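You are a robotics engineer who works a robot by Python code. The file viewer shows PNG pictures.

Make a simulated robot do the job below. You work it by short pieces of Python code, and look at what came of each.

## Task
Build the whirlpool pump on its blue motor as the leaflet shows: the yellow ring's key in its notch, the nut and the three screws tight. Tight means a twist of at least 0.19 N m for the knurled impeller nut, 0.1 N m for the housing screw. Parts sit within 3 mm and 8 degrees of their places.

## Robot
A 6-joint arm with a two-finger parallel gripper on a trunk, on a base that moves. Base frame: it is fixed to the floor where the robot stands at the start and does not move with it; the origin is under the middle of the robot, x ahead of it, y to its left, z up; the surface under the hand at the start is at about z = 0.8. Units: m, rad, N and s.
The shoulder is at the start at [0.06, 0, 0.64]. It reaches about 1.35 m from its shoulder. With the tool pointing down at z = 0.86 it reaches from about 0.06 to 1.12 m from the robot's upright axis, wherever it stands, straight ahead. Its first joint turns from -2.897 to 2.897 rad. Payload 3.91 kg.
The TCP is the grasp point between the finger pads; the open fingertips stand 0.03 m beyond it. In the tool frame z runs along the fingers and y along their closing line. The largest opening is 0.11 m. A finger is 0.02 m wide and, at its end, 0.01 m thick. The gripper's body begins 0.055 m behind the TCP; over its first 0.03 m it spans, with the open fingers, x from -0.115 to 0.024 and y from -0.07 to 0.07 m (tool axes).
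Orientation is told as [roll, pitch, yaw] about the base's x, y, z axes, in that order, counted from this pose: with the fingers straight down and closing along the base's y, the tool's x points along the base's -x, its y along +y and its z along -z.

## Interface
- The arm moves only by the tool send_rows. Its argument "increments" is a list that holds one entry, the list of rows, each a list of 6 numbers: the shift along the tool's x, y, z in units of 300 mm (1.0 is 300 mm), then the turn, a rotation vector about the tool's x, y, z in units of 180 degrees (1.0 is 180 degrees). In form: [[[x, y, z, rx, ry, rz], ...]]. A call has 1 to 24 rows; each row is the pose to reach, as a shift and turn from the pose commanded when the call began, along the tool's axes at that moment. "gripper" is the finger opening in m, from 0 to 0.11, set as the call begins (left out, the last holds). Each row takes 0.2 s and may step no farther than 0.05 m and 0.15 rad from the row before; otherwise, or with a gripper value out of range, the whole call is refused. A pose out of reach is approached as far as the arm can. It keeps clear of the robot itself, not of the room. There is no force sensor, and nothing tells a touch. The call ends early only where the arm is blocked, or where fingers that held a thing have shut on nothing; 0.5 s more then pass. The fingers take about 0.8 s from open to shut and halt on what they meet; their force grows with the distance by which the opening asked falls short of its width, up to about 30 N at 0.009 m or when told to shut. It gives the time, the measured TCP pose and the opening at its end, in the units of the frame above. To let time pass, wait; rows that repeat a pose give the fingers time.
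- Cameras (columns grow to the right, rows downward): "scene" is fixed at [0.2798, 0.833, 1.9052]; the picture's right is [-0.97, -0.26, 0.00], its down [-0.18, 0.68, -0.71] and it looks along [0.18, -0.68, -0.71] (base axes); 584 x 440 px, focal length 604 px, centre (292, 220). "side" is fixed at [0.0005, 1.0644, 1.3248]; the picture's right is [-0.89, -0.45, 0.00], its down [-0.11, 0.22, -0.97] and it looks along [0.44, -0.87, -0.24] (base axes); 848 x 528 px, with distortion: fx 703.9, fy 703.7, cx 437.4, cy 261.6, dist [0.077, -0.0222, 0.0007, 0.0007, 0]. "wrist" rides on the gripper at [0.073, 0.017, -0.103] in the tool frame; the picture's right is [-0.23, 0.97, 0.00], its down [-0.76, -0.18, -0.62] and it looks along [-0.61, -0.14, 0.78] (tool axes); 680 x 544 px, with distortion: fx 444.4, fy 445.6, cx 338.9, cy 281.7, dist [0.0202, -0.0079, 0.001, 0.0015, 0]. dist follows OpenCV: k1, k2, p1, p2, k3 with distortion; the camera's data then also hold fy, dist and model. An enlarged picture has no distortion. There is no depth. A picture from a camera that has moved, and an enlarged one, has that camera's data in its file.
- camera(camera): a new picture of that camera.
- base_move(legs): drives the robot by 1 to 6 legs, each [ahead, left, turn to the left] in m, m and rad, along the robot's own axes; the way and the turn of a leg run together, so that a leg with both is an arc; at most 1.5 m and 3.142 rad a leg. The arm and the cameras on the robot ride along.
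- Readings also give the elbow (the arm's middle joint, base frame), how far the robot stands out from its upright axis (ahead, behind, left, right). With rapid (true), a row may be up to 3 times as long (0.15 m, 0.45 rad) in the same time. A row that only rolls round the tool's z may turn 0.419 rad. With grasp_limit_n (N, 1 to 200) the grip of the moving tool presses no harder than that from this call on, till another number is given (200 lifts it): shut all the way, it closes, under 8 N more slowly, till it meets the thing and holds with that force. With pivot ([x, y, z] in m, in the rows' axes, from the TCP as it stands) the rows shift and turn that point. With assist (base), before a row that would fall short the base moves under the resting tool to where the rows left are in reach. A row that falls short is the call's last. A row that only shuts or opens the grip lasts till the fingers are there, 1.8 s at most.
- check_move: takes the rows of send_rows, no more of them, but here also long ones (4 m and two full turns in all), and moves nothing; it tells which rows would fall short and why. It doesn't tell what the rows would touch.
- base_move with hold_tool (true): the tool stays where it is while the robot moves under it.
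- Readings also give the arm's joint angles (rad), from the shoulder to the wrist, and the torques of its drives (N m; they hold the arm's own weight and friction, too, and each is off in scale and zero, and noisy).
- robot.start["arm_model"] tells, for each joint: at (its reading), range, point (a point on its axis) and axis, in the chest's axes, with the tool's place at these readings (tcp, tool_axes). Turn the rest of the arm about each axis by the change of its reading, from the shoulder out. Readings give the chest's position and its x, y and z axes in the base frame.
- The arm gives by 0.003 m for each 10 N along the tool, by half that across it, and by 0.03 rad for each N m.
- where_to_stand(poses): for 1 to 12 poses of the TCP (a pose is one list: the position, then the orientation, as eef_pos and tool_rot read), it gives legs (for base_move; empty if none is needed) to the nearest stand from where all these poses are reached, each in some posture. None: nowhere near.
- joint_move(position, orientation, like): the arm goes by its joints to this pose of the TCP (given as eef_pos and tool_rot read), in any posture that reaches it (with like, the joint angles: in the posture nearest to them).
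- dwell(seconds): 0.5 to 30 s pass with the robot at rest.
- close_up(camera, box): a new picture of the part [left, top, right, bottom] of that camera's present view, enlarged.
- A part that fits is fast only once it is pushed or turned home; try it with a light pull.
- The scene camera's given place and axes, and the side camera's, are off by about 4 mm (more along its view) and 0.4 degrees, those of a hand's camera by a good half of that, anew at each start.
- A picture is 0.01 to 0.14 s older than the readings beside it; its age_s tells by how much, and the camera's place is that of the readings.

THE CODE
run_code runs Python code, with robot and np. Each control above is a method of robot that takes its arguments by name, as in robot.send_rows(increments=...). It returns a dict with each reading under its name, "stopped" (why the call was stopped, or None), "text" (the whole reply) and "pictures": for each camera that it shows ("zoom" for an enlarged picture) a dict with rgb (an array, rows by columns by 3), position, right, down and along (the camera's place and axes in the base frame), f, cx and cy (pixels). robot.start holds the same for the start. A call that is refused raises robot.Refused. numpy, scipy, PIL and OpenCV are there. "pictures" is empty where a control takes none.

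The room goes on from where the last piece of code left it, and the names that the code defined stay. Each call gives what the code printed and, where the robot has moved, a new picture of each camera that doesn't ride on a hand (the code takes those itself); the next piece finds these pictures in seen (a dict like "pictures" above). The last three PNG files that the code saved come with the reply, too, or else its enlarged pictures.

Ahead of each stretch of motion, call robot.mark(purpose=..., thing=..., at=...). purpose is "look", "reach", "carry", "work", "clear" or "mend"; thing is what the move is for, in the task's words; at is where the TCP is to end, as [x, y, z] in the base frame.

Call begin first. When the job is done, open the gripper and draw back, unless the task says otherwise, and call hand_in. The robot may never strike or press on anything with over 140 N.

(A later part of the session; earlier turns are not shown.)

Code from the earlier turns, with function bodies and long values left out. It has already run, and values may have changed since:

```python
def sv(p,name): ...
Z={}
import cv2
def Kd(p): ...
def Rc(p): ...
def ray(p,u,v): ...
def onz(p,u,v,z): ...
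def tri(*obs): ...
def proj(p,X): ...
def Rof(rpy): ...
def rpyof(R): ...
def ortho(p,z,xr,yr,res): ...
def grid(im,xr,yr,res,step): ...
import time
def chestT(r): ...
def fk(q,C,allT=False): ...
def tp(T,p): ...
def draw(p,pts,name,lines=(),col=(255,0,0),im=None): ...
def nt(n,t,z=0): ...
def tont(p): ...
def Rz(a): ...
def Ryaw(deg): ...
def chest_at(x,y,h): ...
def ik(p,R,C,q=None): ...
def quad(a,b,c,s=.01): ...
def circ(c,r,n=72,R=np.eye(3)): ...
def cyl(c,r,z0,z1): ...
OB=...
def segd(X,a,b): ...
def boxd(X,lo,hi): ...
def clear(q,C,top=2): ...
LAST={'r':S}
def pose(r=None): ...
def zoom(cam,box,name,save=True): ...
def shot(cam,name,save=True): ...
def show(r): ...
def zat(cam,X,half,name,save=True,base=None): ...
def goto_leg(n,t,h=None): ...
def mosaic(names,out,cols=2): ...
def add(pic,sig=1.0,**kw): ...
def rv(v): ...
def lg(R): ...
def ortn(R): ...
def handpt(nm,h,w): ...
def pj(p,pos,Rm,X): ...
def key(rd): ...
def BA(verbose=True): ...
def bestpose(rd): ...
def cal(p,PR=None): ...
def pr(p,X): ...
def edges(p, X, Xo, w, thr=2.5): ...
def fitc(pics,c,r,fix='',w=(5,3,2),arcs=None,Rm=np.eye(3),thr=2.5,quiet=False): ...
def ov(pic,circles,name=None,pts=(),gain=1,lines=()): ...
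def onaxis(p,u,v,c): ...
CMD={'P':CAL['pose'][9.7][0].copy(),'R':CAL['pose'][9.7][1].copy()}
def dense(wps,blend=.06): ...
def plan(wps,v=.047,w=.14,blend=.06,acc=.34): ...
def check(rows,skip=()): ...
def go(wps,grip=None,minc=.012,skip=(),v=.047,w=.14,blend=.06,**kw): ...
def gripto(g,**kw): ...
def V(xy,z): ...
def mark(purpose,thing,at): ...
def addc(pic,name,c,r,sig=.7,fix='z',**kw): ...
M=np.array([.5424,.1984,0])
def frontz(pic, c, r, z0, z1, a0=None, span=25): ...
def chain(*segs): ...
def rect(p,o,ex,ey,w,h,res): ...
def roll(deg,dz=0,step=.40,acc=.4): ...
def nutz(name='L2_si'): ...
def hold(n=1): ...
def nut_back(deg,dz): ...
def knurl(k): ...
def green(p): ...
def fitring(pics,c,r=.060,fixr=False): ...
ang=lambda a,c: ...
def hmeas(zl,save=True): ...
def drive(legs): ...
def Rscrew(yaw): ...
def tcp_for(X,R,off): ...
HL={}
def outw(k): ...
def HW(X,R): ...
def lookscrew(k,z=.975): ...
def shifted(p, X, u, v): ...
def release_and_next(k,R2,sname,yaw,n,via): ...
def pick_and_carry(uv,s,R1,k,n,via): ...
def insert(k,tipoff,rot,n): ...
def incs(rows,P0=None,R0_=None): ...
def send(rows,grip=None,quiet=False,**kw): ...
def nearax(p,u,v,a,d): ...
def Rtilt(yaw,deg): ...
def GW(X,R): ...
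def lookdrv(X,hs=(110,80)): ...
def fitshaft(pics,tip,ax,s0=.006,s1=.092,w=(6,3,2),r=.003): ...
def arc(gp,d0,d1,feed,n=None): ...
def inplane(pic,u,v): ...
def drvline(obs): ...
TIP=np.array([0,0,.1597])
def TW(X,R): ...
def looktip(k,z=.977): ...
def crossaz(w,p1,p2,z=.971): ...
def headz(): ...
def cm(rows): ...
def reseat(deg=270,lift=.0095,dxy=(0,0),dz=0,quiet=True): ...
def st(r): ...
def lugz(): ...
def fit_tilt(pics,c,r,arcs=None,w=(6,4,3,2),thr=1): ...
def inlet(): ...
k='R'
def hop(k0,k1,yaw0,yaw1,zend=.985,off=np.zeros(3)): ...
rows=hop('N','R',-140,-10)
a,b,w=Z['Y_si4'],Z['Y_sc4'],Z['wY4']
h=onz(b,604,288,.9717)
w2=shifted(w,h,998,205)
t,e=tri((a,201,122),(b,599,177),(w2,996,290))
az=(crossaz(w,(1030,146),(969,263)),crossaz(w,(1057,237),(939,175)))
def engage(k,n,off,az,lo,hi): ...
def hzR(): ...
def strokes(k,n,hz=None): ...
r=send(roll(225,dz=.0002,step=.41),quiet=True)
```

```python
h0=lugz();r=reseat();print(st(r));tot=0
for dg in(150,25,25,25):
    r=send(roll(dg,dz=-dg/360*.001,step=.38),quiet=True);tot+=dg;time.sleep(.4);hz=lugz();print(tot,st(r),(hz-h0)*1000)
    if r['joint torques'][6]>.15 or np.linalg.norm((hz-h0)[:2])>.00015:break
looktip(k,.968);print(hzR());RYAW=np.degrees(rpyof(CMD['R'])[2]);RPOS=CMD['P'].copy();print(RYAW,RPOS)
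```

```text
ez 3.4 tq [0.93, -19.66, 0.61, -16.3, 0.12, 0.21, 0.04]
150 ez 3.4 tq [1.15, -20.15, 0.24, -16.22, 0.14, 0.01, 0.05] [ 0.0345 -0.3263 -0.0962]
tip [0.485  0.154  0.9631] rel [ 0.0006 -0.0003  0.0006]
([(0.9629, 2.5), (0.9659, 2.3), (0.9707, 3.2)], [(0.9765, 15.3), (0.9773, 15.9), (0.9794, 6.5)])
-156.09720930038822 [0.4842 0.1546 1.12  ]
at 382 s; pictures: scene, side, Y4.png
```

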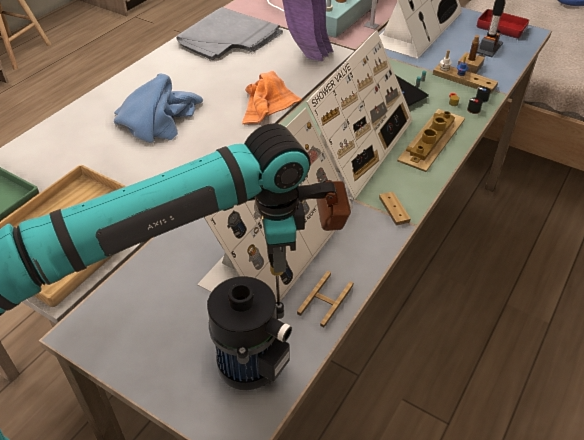

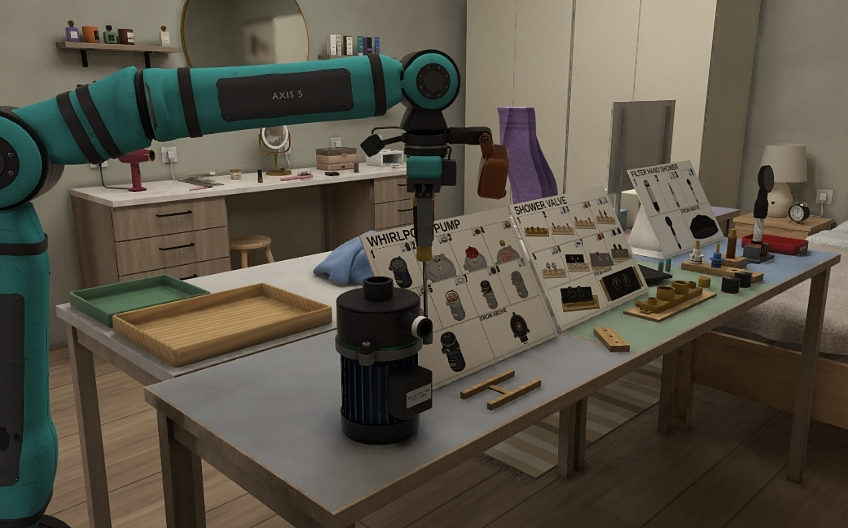

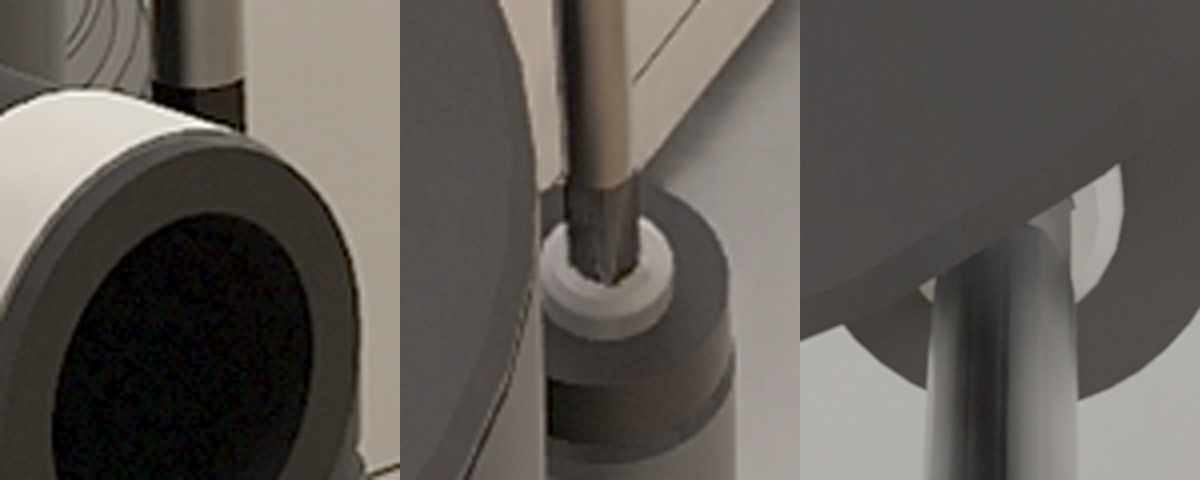

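```python
shot('scene','sc');shot('side','si');shot('wrist','wr')
for y1 in(-100,-130,-156.1,-185):
    rows=hop('R','F',-156.1,y1);print(y1);check(rows)
print(LAST['r']['joint angles'], LAST['r']['joint torques'])
print(OB)
```

```text
-100
rows 14 limit margin 0.19 q end [ 0.69 -0.16  0.    1.6  -0.    1.7  -0.52] [(0.126, ('brown', 'leaflet')), (0.145, ('body', 'motor')), (0.156, ('body', 'leaflet'))]
-130
rows 14 limit margin 0.19 q end [ 0.69 -0.16  0.    1.6  -0.    1.7   0.  ] [(0.145, ('body', 'motor')), (0.147, ('brown', 'motor')), (0.148, ('body', 'leaflet'))]
-156.1
rows 14 limit margin 0.19 q end [ 0.69 -0.16  0.    1.6  -0.    1.7   0.46] [(0.145, ('body', 'motor')), (0.145, ('brown', 'motor')), (0.152, ('body', 'leaflet'))]
-185
rows 14 limit margin 0.19 q end [ 0.69 -0.16  0.    1.6  -0.    1.7   0.96] [(0.145, ('body', 'motor')), (0.145, ('brown', 'motor')), (0.152, ('body', 'leaflet'))]
[0.84, 0.009, 0.0, 1.466, 0.002, 1.663, 0.309] [1.15, -20.15, 0.24, -16.22, 0.14, 0.01, 0.05]
{'table': array([[ 0.4678,  0.4135,  0.8   ],
       [ 0.4678,  0.4135,  0.7925],
       [ 0.4678,  0.4135,  0.785 ],
       ...,
       [ 0.1446, -0.6693,  0.785 ],
       [ 0.1446, -0.6693,  0.7775],
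       [ 0.1446, -0.6693,  0.77  ]], shape=(850, 3)), 'leaflet': array([[ 0.5328,  0.0893,  0.8   ],
       [ 0.5375,  0.0879,  0.8086],
       [ 0.5423,  0.0865,  0.8173],
       ...,
       [ 0.6066, -0.2959,  0.8141],
       [ 0.6134, -0.2979,  0.8071],
       [ 0.6201, -0.2999,  0.8   ]], shape=(1930, 3)), 'leaflet2': array([[ 0.4047, -0.34  ,  0.8   ],
       [ 0.4094, -0.3414,  0.8086],
       [ 0.4141, -0.3428,  0.8173],
       ...,
       [ 0.4188, -0.7929,  1.0507],
       [ 0.4235, -0.7944,  1.0594],
       [ 0.4283, -0.7958,  1.068 ]], shape=(1440, 3)), 'motor': array([[0.6264, 0.1984, 0.8   ],
       [0.6251, 0.213 , 0.8   ],
       [0.6213, 0.2271, 0.8   ],
       ...,
       [0.4671, 0.2198, 1.008 ],
       [0.4683, 0.2227, 1.008 ],
       [0.4687, 0.2258, 1.008 ]], shape=(1881, 3))}
at 382 s; pictures: sc.png, si.png, wr.png
```

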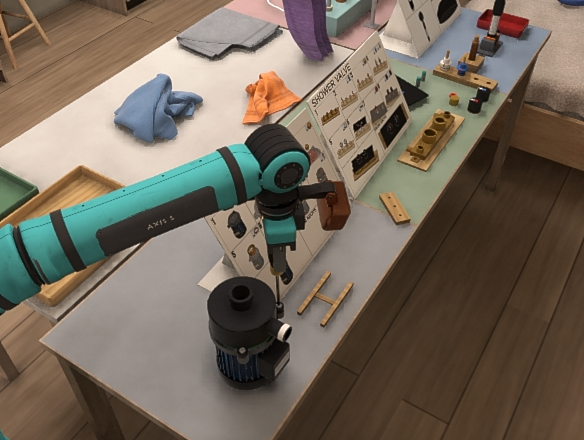

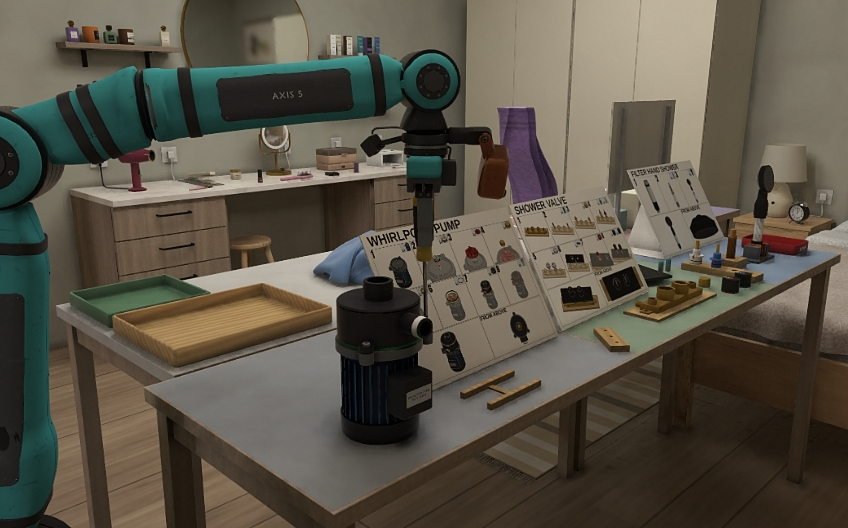

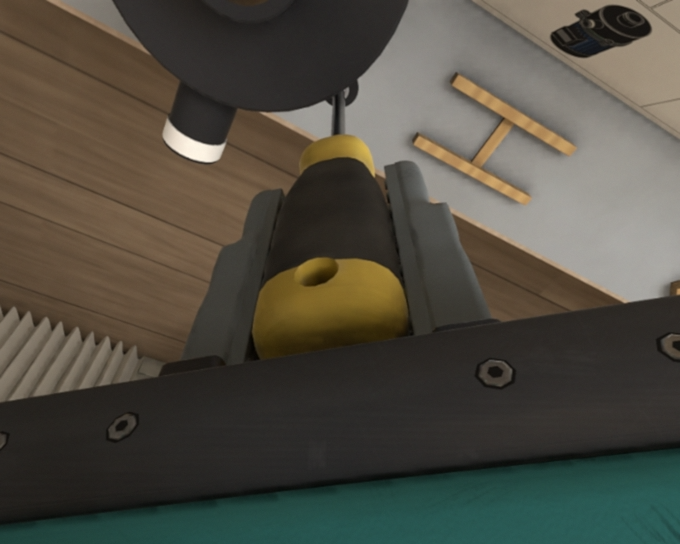

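```python
rows=hop('R','F',-156.1,-125);check(rows)
mark('reach','housing screw 3',rows[-1][0])
r=send(rows);k='F';looktip('F');shot('wrist','wF')
```

```text
rows 14 limit margin 0.19 q end [ 0.69 -0.16  0.    1.6  -0.    1.7  -0.08] [(0.145, ('body', 'motor')), (0.147, ('brown', 'leaflet')), (0.148, ('body', 'leaflet'))]
t 385.0 stop None pos [0.6126, 0.1762, 1.1429] rot [-0.003, 0.004, -2.183] grip 0.0315 
 q [0.696, -0.159, 0.0, 1.597, -0.003, 1.705, -0.089] tq [0.9, -16.57, 0.45, -20.59, 0.17, -0.14, 0.1] base [0.9261, 0.6106, -1.575]
 err [ 0.3391  0.3363 -1.8   ] [ 0.005   0.0002 -0.0014]
tip [0.6121 0.1769 0.9832] rel [-0.0002  0.001   0.0207]
at 385 s; pictures: scene, side, Y4.png, wF.png
```

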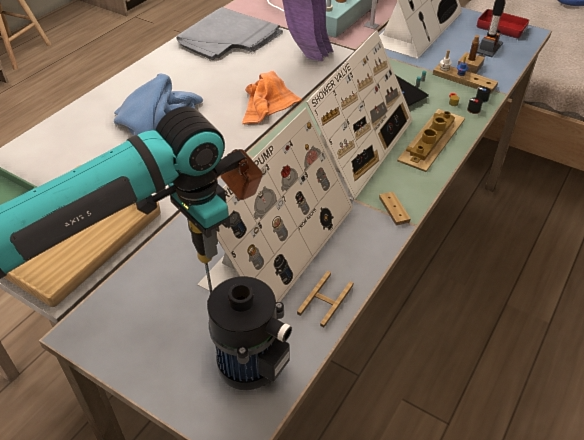

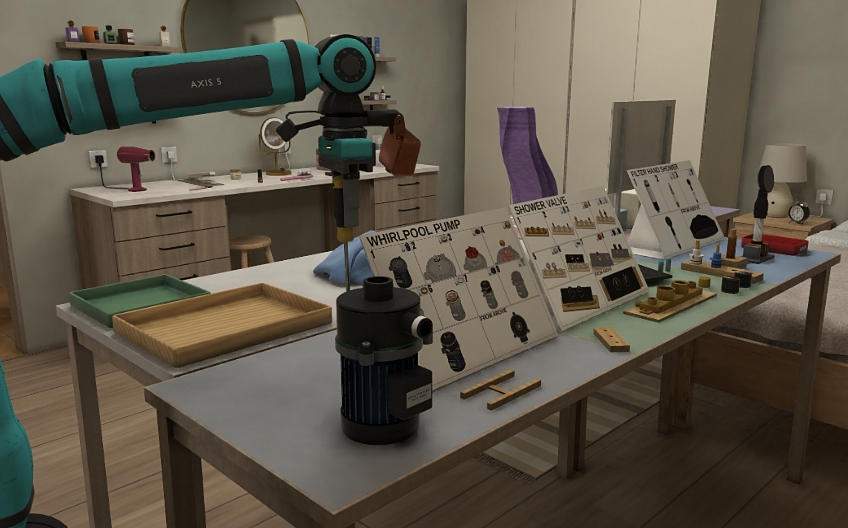

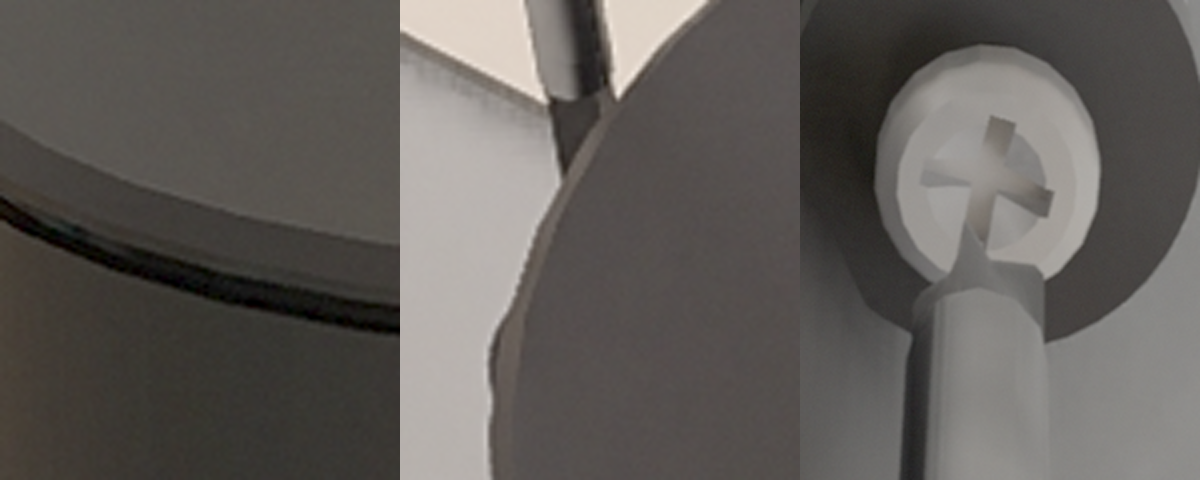

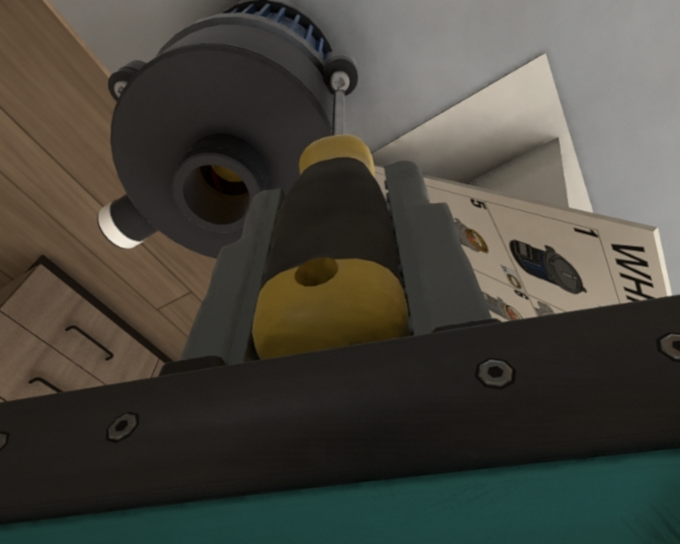

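```python
w=Z['wY4'];P,R=bestpose(LAST['r']);tip=P+R@TIP
for z in(.971,.9717,.9725):
    h=onz(w,987,185,z);print(h,tip-h)
print(pr(w,tip))
print(crossaz(w,(922,170),(1052,204)),crossaz(w,(1003,118),(974,245)))
print('head dia',np.linalg.norm(onz(w,875,170,.969)-onz(w,1100,170,.969)))
```

```text
[0.6126 0.177  0.971 ] [-0.0005 -0.0001  0.0122]
[0.6127 0.1771 0.9717] [-0.0006 -0.0002  0.0115]
[0.6128 0.1773 0.9725] [-0.0008 -0.0004  0.0107]
[980.731  266.7687]
28.04123813648556 28.26250318531101
head dia 0.010952269975722089
at 385 s; pictures: none, as the robot has not moved
```

```python
off=tip-onz(w,987,185,.9717)
yw=engage('F',3,off,28.1,-100,-40);print(st(LAST['r']),CMD['P'],LAST['r']['joint angles'])
```

```text
yaw -61.9
t 388.5 stop None pos [0.6132, 0.1772, 1.128] rot [-0.002, 0.001, -1.077] grip 0.0315 
 q [0.696, -0.168, 0.0, 1.635, -0.002, 1.669, -1.196] tq [0.62, -13.31, 0.62, -18.28, 0.64, 0.01, 0.09] base [0.9261, 0.6106, -1.575]
 err [0.4098 1.1295 2.0406] [-0.0001  0.0022  0.0034]
tip [0.6132 0.1767 0.968 ] rel [0.0009 0.0009 0.0055]
ez 2.0 tq [0.62, -13.31, 0.62, -18.28, 0.64, 0.01, 0.09] [0.6128 0.1761 1.126 ] [0.696, -0.168, 0.0, 1.635, -0.002, 1.669, -1.196]
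at 388 s; pictures: scene, side, Y4.png
```

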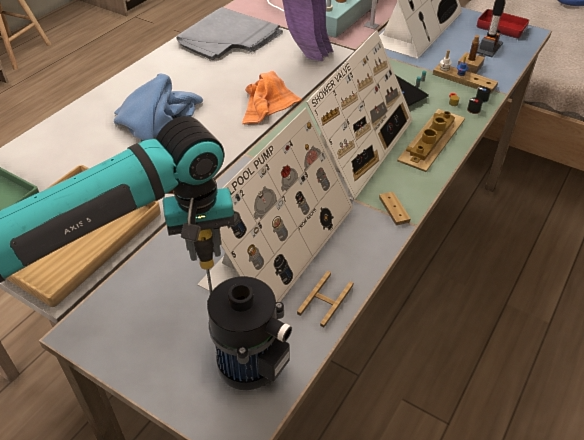

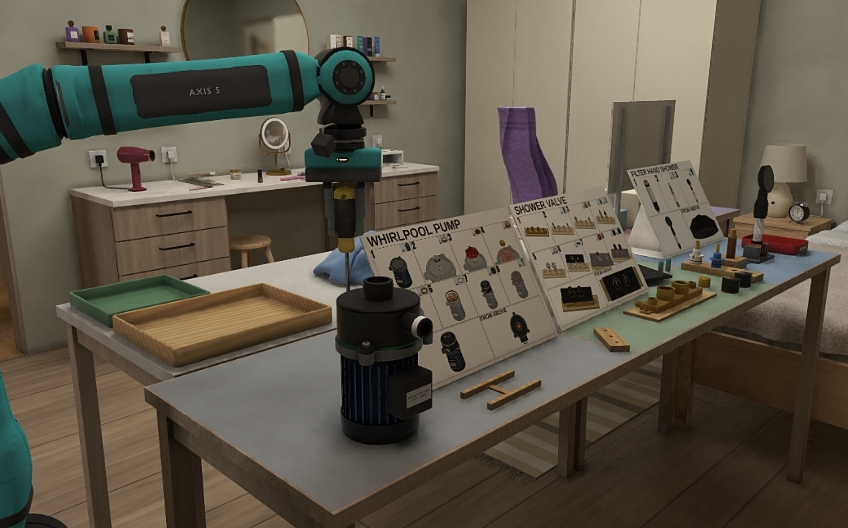

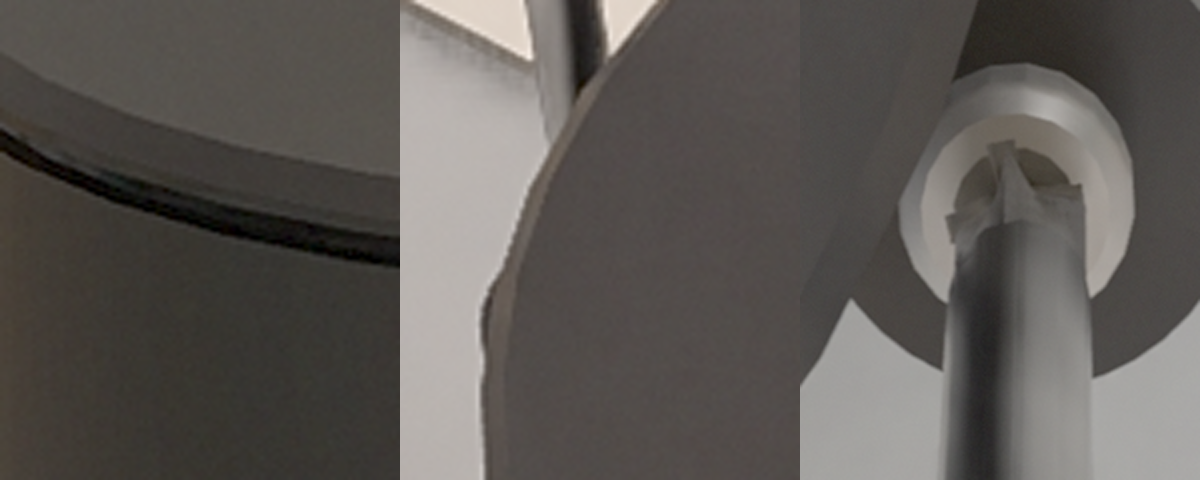

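```python
r=send(roll(205,dz=-.0016,step=.41),quiet=True);print(st(r),r['joint angles']);looktip('F',.971);sv(Z['wY'],'wY1.png')
turnF=205
strokes('F',1);turnF+=270;print(CMD['P'],LAST['r']['joint angles'])
```

```text
ez 3.1 tq [-0.5, -11.05, 0.7, -16.53, 0.65, 0.53, 0.0] [0.693, -0.169, 0.0, 1.637, -0.007, 1.665, 2.386]
tip [0.6119 0.1765 0.9677] rel [-0.0004  0.0007  0.0052]
seat ez 3.1 tq [-0.26, -11.21, 0.14, -16.95, 0.61, 0.25, 0.06]
end  ez 3.4 tq [-0.35, -12.17, 0.77, -16.1, 0.82, 0.4, 0.06]
tip [0.6114 0.1764 0.967 ] rel [-0.0008  0.0006  0.0045]
[0.6128 0.1761 1.1236] [0.691, -0.168, 0.0, 1.637, -0.01, 1.667, 2.386]
at 399 s; pictures: scene, side, wY1.png, Y4.png
```

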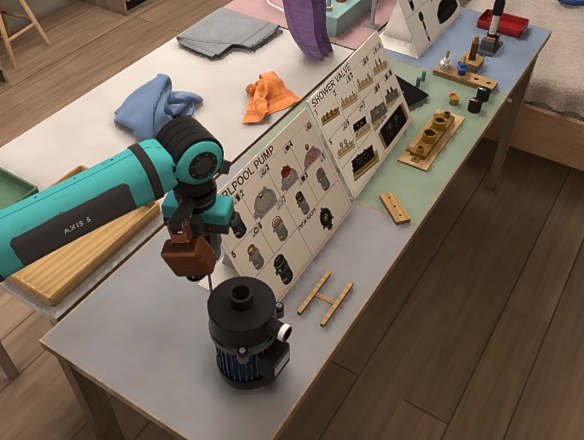

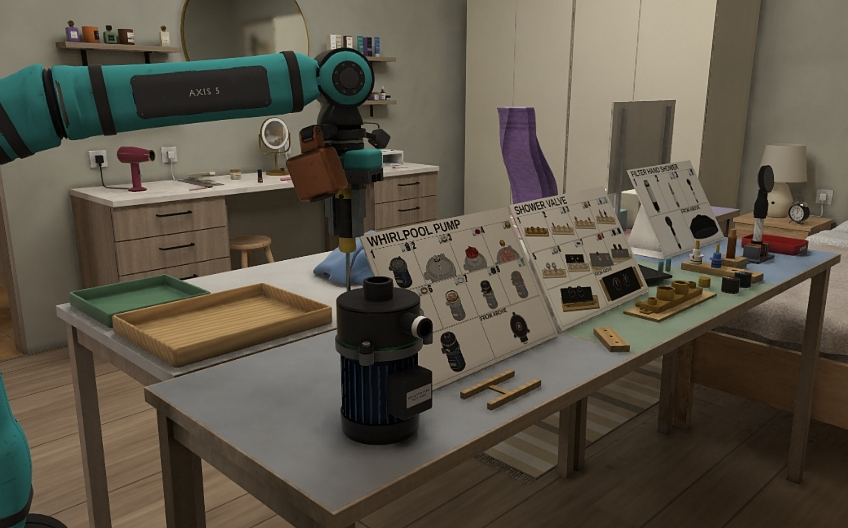

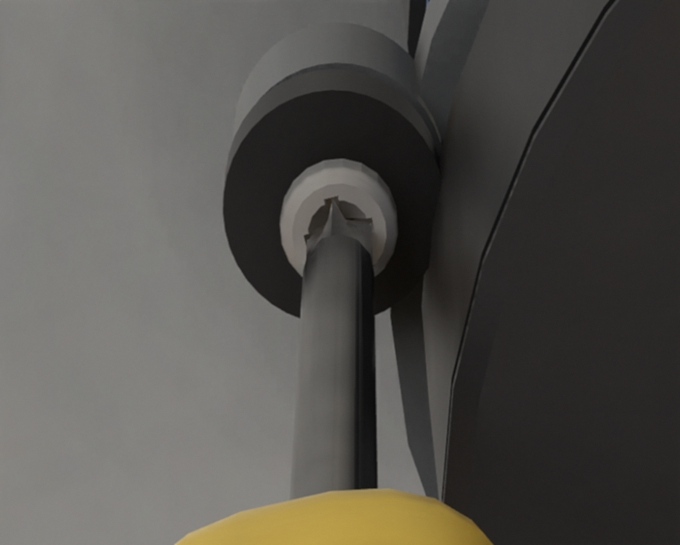

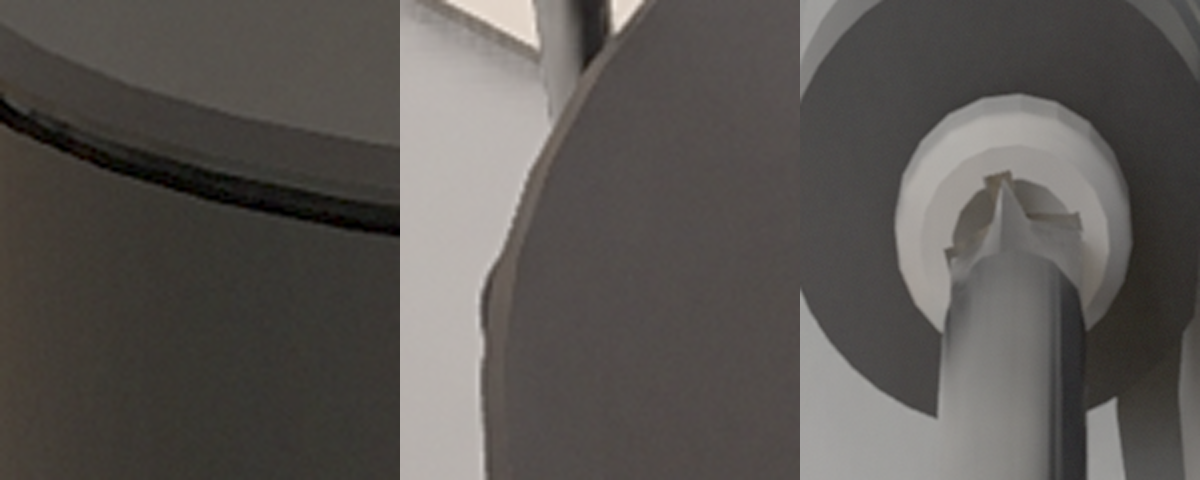

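```python
strokes('F',4);turnF+=1080;print(CMD['P'],LAST['r']['joint angles']);sv(Z['wY'],'wY1.png');print(lugz())
```

```text
seat ez 3.7 tq [-0.24, -10.41, 0.26, -16.22, 0.79, 0.37, 0.05]
end  ez 3.1 tq [-0.21, -11.29, 0.46, -16.47, 0.72, 0.53, -0.11]
tip [0.6114 0.1763 0.9662] rel [-0.0008  0.0004  0.0037]
seat ez 3.1 tq [-0.11, -10.95, 0.48, -16.56, 0.52, 0.33, 0.07]
end  ez 2.9 tq [0.65, -11.78, 0.35, -15.97, 0.67, 0.14, 0.06]
tip [0.6123 0.1762 0.9647] rel [0.     0.0003 0.0022]
seat ez 2.9 tq [0.19, -12.04, 0.35, -16.64, 0.53, 0.33, 0.15]
end  ez 4.1 tq [0.11, -10.86, 0.25, -16.67, 0.9, 0.09, 0.07]
tip [0.6116 0.177  0.965 ] rel [-0.0006  0.0011  0.0025]
seat ez 4.1 tq [0.13, -11.42, 0.34, -15.99, 0.43, 0.4, 0.1]
end  ez 2.7 tq [0.11, -11.08, 0.24, -16.3, 0.5, 0.26, 0.02]
tip [0.6119 0.1772 0.9636] rel [-0.0004  0.0013  0.0011]
[0.6128 0.1761 1.1206] [0.695, -0.168, 0.0, 1.644, -0.003, 1.662, 2.384]
[0.543  0.1978 1.0082]
at 429 s; pictures: scene, side, Y4.png, wY1.png
```

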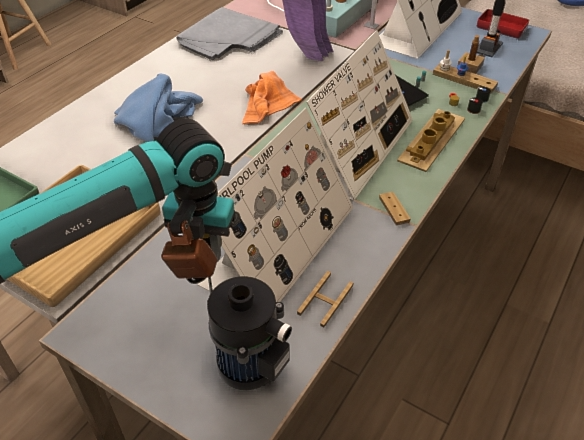

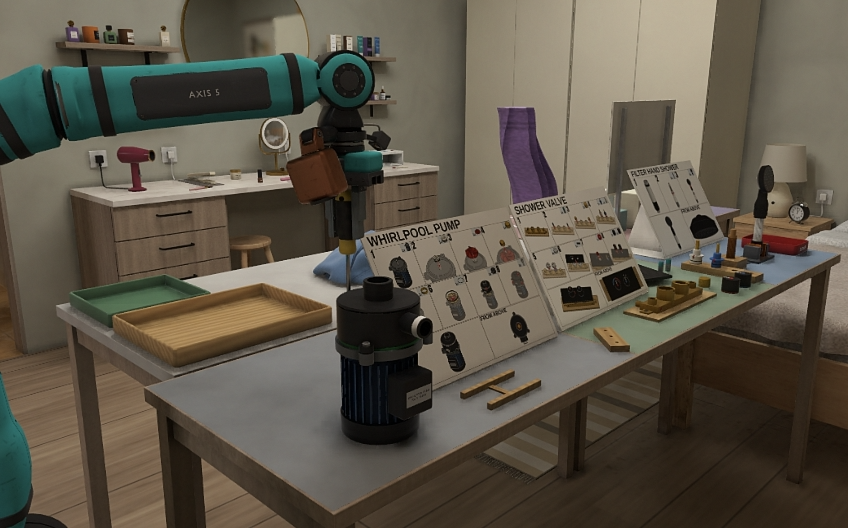

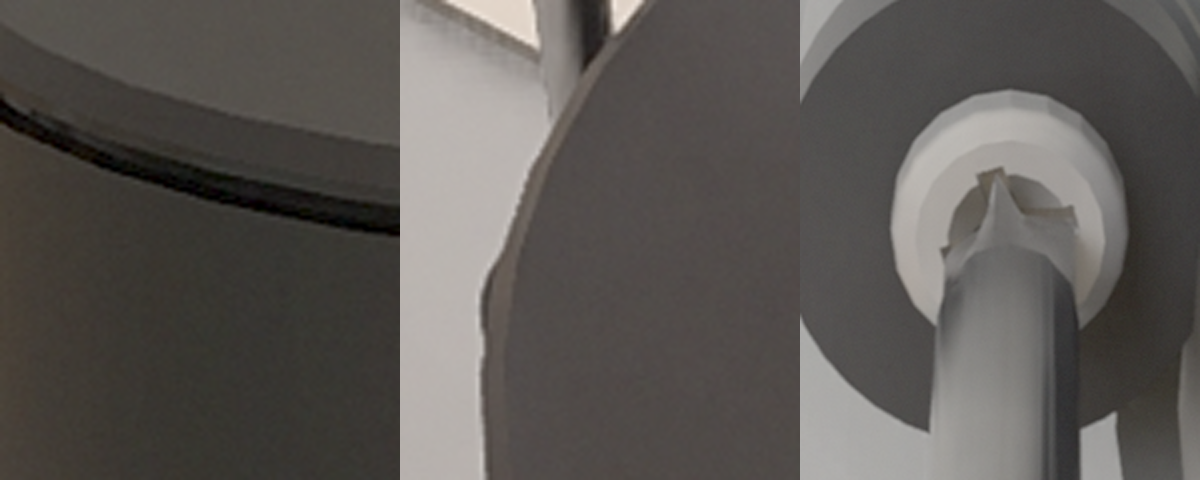

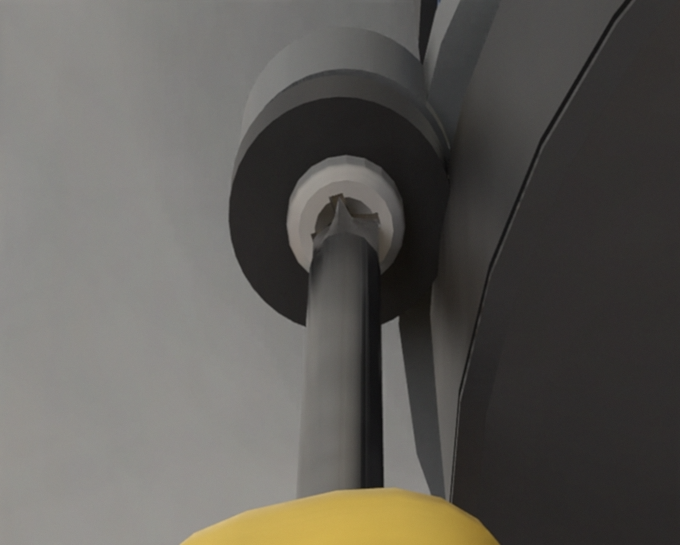

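```python
c=robot.camera(camera='wrist');print([k_ for k_ in c], [robot.camera(camera='wrist').get('joint torques') for i in range(3)])
r=reseat();print('seat',st(r))
assert (pose(r)[0]-CMD['P'])[2]<.0058
r=send(roll(165,dz=-.0009,step=.41),quiet=True);turnF+=165;print(turnF,st(r))
def lag(r): return np.degrees(lg(CMD['R'].T@pose(r)[1])[2]).round(2)
print(lag(r))
for i in range(4):
    if r['joint torques'][6]>.2:break
    r=send(roll(20,dz=-.00005,step=.41,acc=1),quiet=True);turnF+=20;print(turnF,st(r),lag(r),r['joint angles'][6])
looktip('F',.968);sv(Z['wY'],'wY1.png');print(lugz())
```

```text
['stopped', 'text', 'taken', 'pictures'] [None, None, None]
seat ez 2.7 tq [0.39, -10.54, 0.62, -16.2, 0.32, 0.41, 0.09]
1720 ez 3.2 tq [0.6, -11.2, 0.58, -14.88, 0.36, 0.24, 0.09]
-0.04
1740 ez 3.1 tq [-0.49, -10.46, 0.41, -14.82, 0.72, 0.42, 0.08] -0.09 0.904
1760 ez 3.2 tq [0.51, -9.65, 0.68, -15.3, 0.32, 0.41, 0.04] -0.04 1.251
1780 ez 3.1 tq [0.47, -9.96, 0.53, -14.93, 0.23, 0.36, 0.06] -0.33 1.599
1800 ez 3.1 tq [-0.02, -9.73, 0.55, -15.47, 0.48, 0.27, 0.08] -0.16 1.948
tip [0.612  0.1765 0.9633] rel [-0.0002  0.0006  0.0008]
[0.5431 0.198  1.0082]
at 440 s; pictures: scene, side, Y4.png, wY1.png
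```

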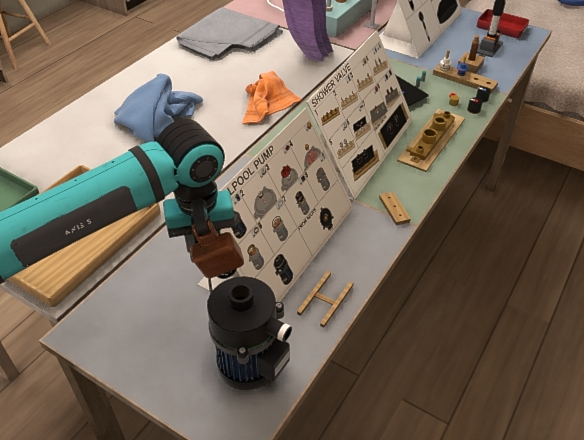

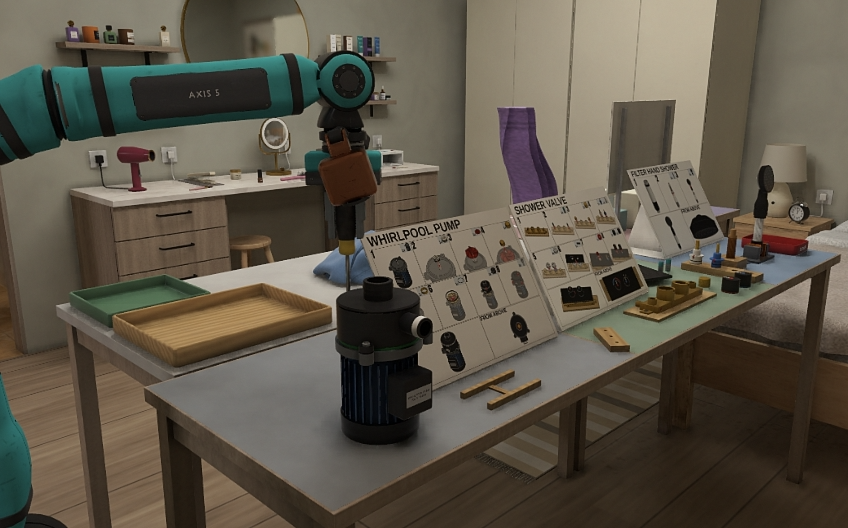

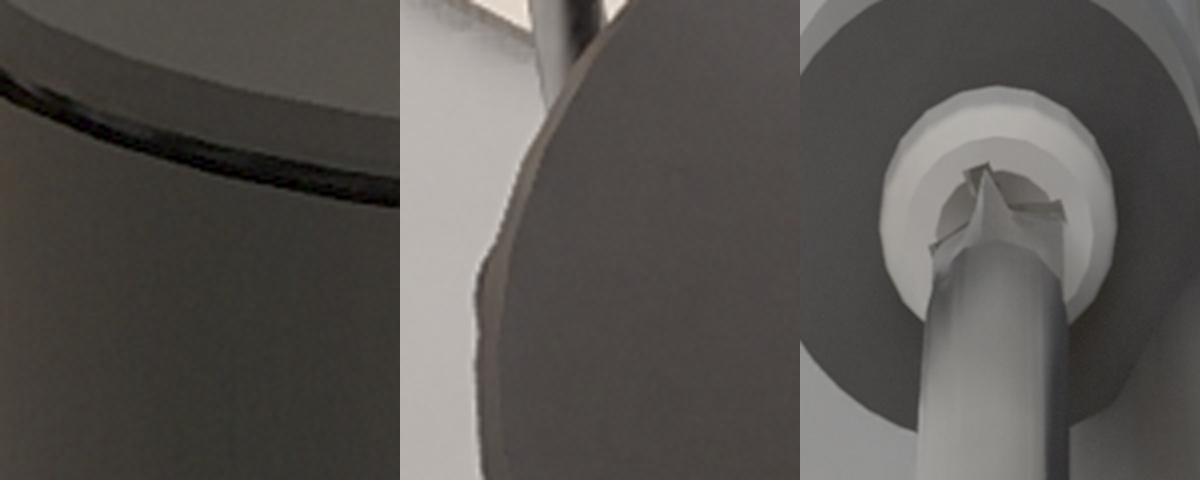

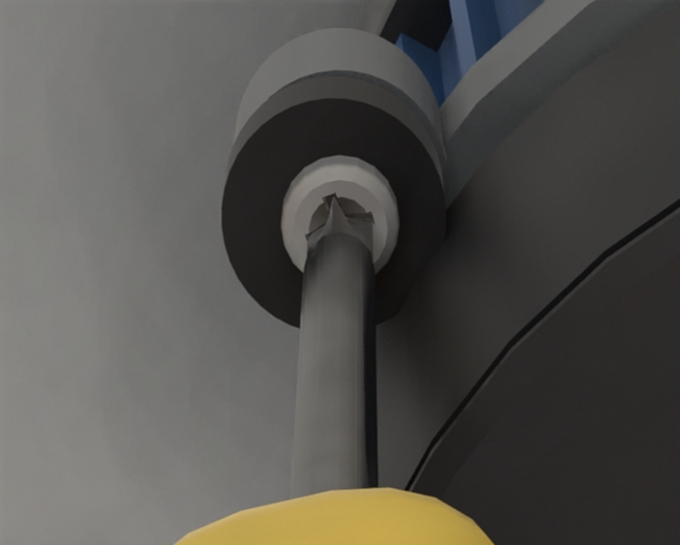

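```python
for i in range(2):
    if r['joint torques'][6]>.2:break
    r=send(roll(22,dz=-.00005,step=.41,acc=1),quiet=True);turnF+=22;print(turnF,st(r),lag(r),r['joint angles'][6])
looktip('F',.968);sv(Z['wY'],'wY1.png');print(lugz())
```

```text
1822 ez 3.0 tq [0.24, -9.27, 0.35, -15.34, 0.42, 0.32, 0.13] -0.21 2.33
1844 ez 3.1 tq [-0.08, -10.19, 0.42, -14.68, 0.76, 0.16, 0.13] -0.44 2.716
tip [0.6119 0.1769 0.9629] rel [-0.0003  0.0011  0.0004]
[0.5432 0.1982 1.0082]
at 442 s; pictures: scene, side, Y4.png, wY1.png
```

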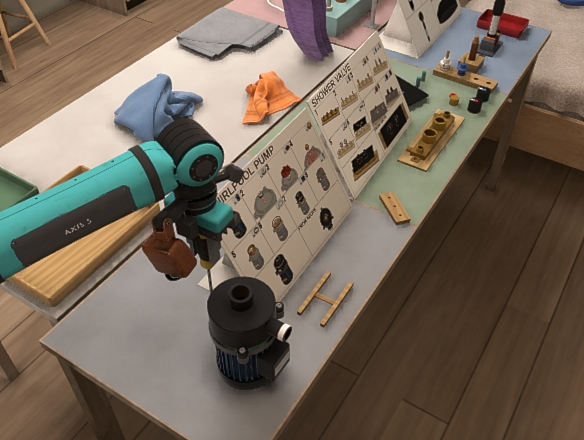

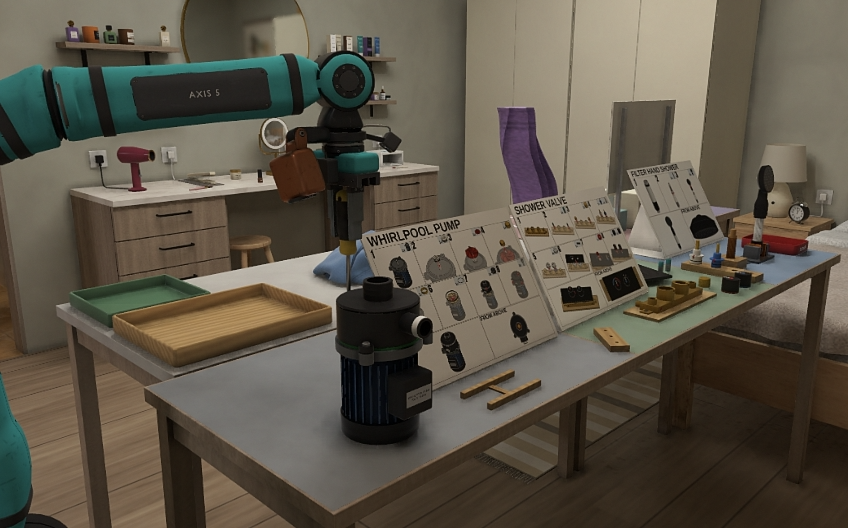

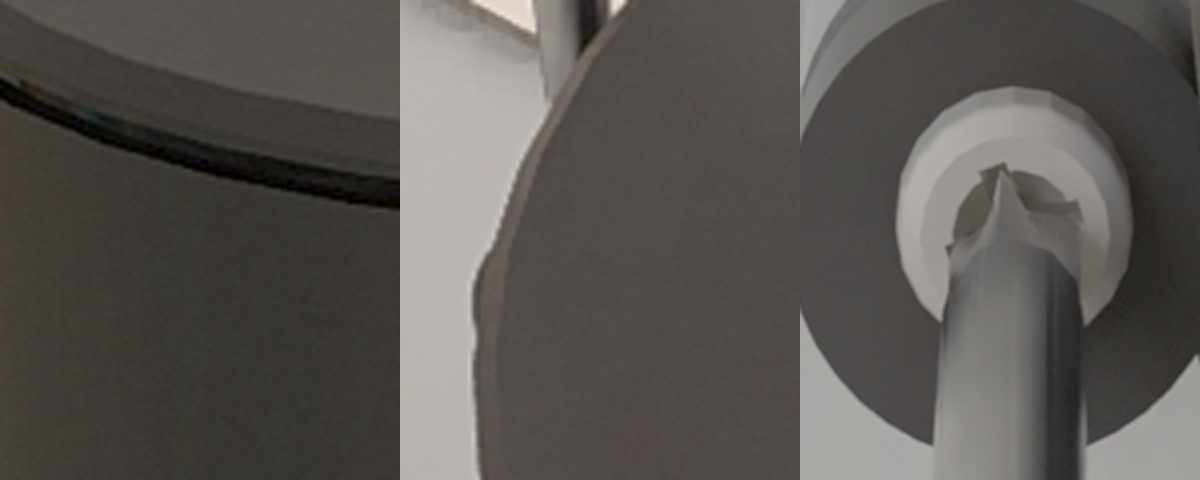

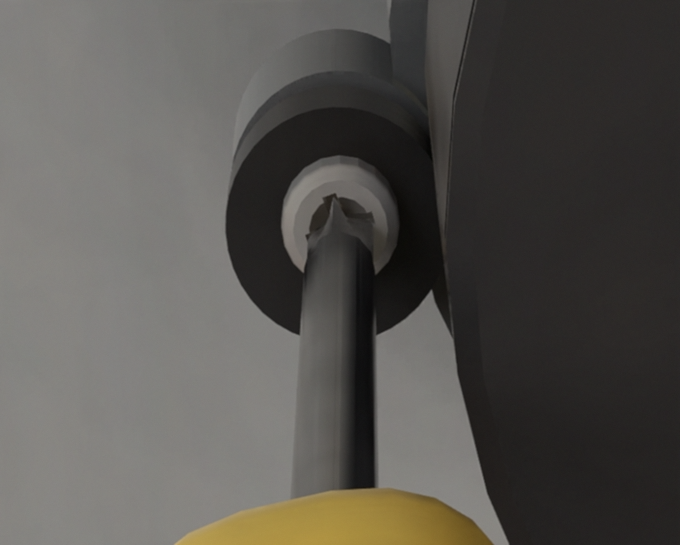

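```python
r=reseat(183);print('seat',st(r))
assert (pose(r)[0]-CMD['P'])[2]<.0058
def tighten(n,step=18,thr=.27):
    tot=0
    for i in range(n):
        r=send(roll(step,dz=-step/360*.001,step=.41,acc=1),quiet=True);tot+=step;print(tot,st(r),lag(r),r['joint angles'][6],r.get('gripper') or r.get('opening'))
        if r['joint torques'][6]>thr or r['joint angles'][6]>2.5:break
    return tot
turnF+=tighten(4,20)-3
looktip('F',.968);sv(Z['wY'],'wY1.png');print(turnF,lugz())
```

```text
seat ez 3.1 tq [0.14, -11.24, 0.55, -15.49, 0.48, 0.44, 0.1]
20 ez 3.0 tq [0.47, -10.79, 0.36, -14.69, 0.66, 0.49, 0.2] -0.52 -0.133 None
40 ez 3.1 tq [0.14, -9.99, 0.3, -15.08, 0.69, 0.23, 0.16] -0.69 0.215 None
60 ez 3.5 tq [0.25, -10.18, 0.25, -14.7, 0.59, 0.15, 0.49] -0.81 0.562 None
tip [0.6129 0.1759 0.9627] rel [0.0007 0.     0.0002]
1901 [0.5433 0.1987 1.0083]
at 448 s; pictures: scene, side, Y4.png, wY1.png
```

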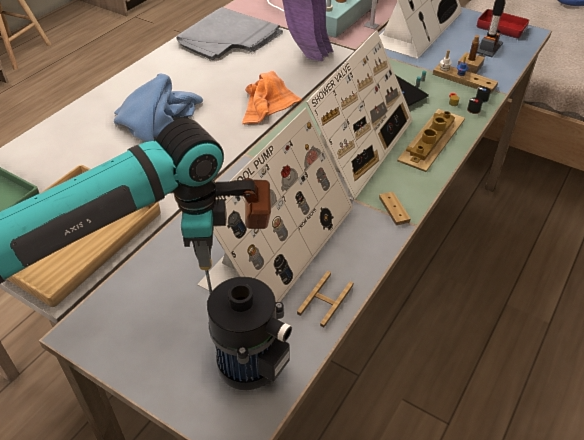

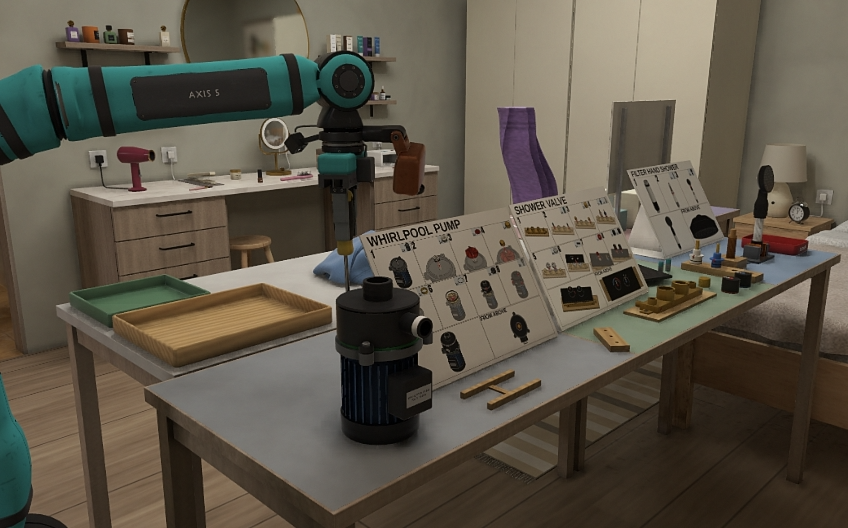

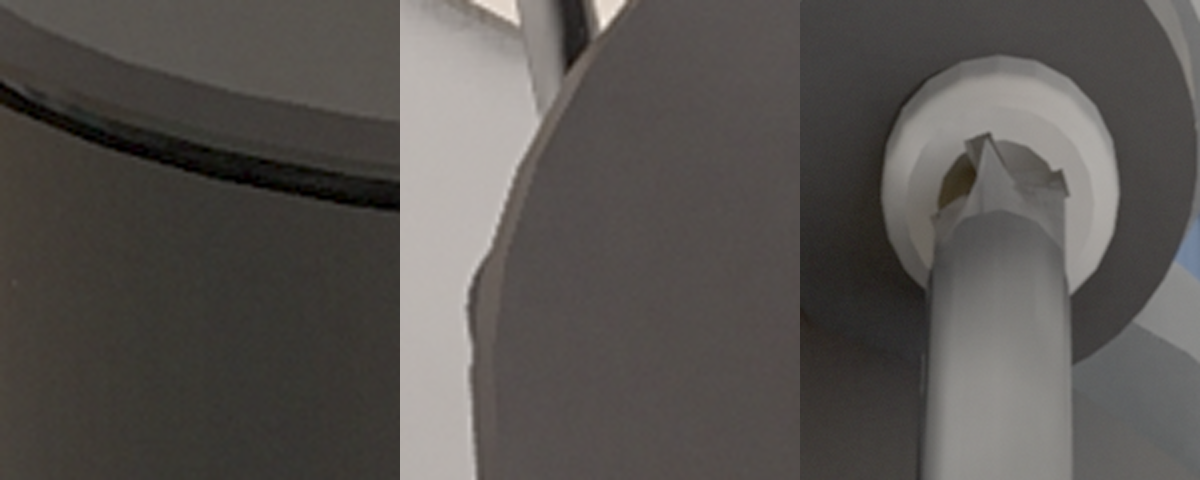

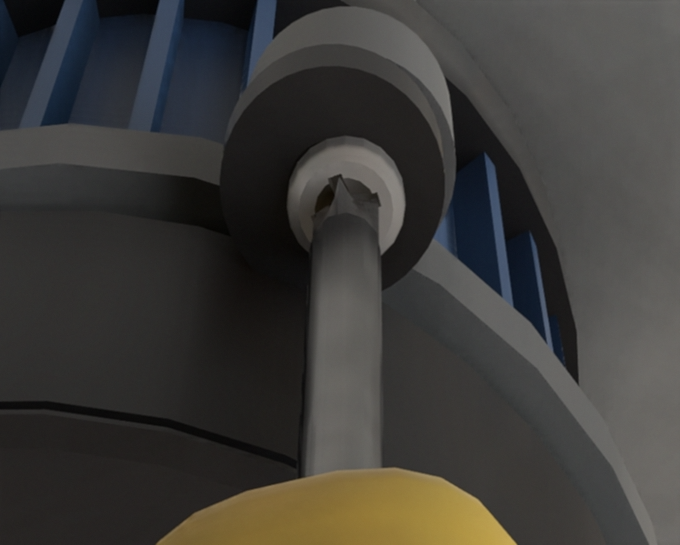

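```python
p=shot('wrist','wF2');a=np.asarray(Z['wF']['rgb'])[40:400,180:520];b=np.asarray(p['rgb'])[40:400,180:520]
mosaic([cv2.resize(x,None,fx=2,fy=2) for x in(a,b)],'cmp.png',2)
FPOS=CMD['P'].copy();yawF=np.degrees(rpyof(CMD['R'])[2]);print(FPOS,yawF,LAST['r']['text'][:600])
w=Z['wY4'];print(crossaz(w,(935,228),(1065,183),.967))
zat('side',V(M,.96),71,'s1');print(headz.__name__)
```

```text
[0.6128 0.1761 1.1192] -162.89999999999998 clock: 448.0
eef_pos: [0.6138, 0.176, 1.1227]
tool_rot: [-0.005, -0.008, -2.829]
grip_width: 0.0315
joint angles: [0.691, -0.169, 0.0, 1.646, -0.009, 1.658, 0.562]
joint torques: [0.25, -10.18, 0.25, -14.7, 0.59, 0.15, 0.49]
elbow: [0.9615, 0.5917, 1.235]
joints allow a turn about the tool's z of: [2.443, -3.491]
robot x, y, heading: [0.9261, 0.6106, -1.575]
stands out: [0.527, 0.305, 0.305, 0.436]
chest position: [0.9262, 0.5504, 0.6392]
chest axes: [[-0.004, -1.0, -0.0014], [1.0, -0.004, 0.0006], [-0.0006, -0.0014, 1.0]]
23.18771727385534
headz
at 448 s; pictures: wF2.png, cmp.png, s1.png
```

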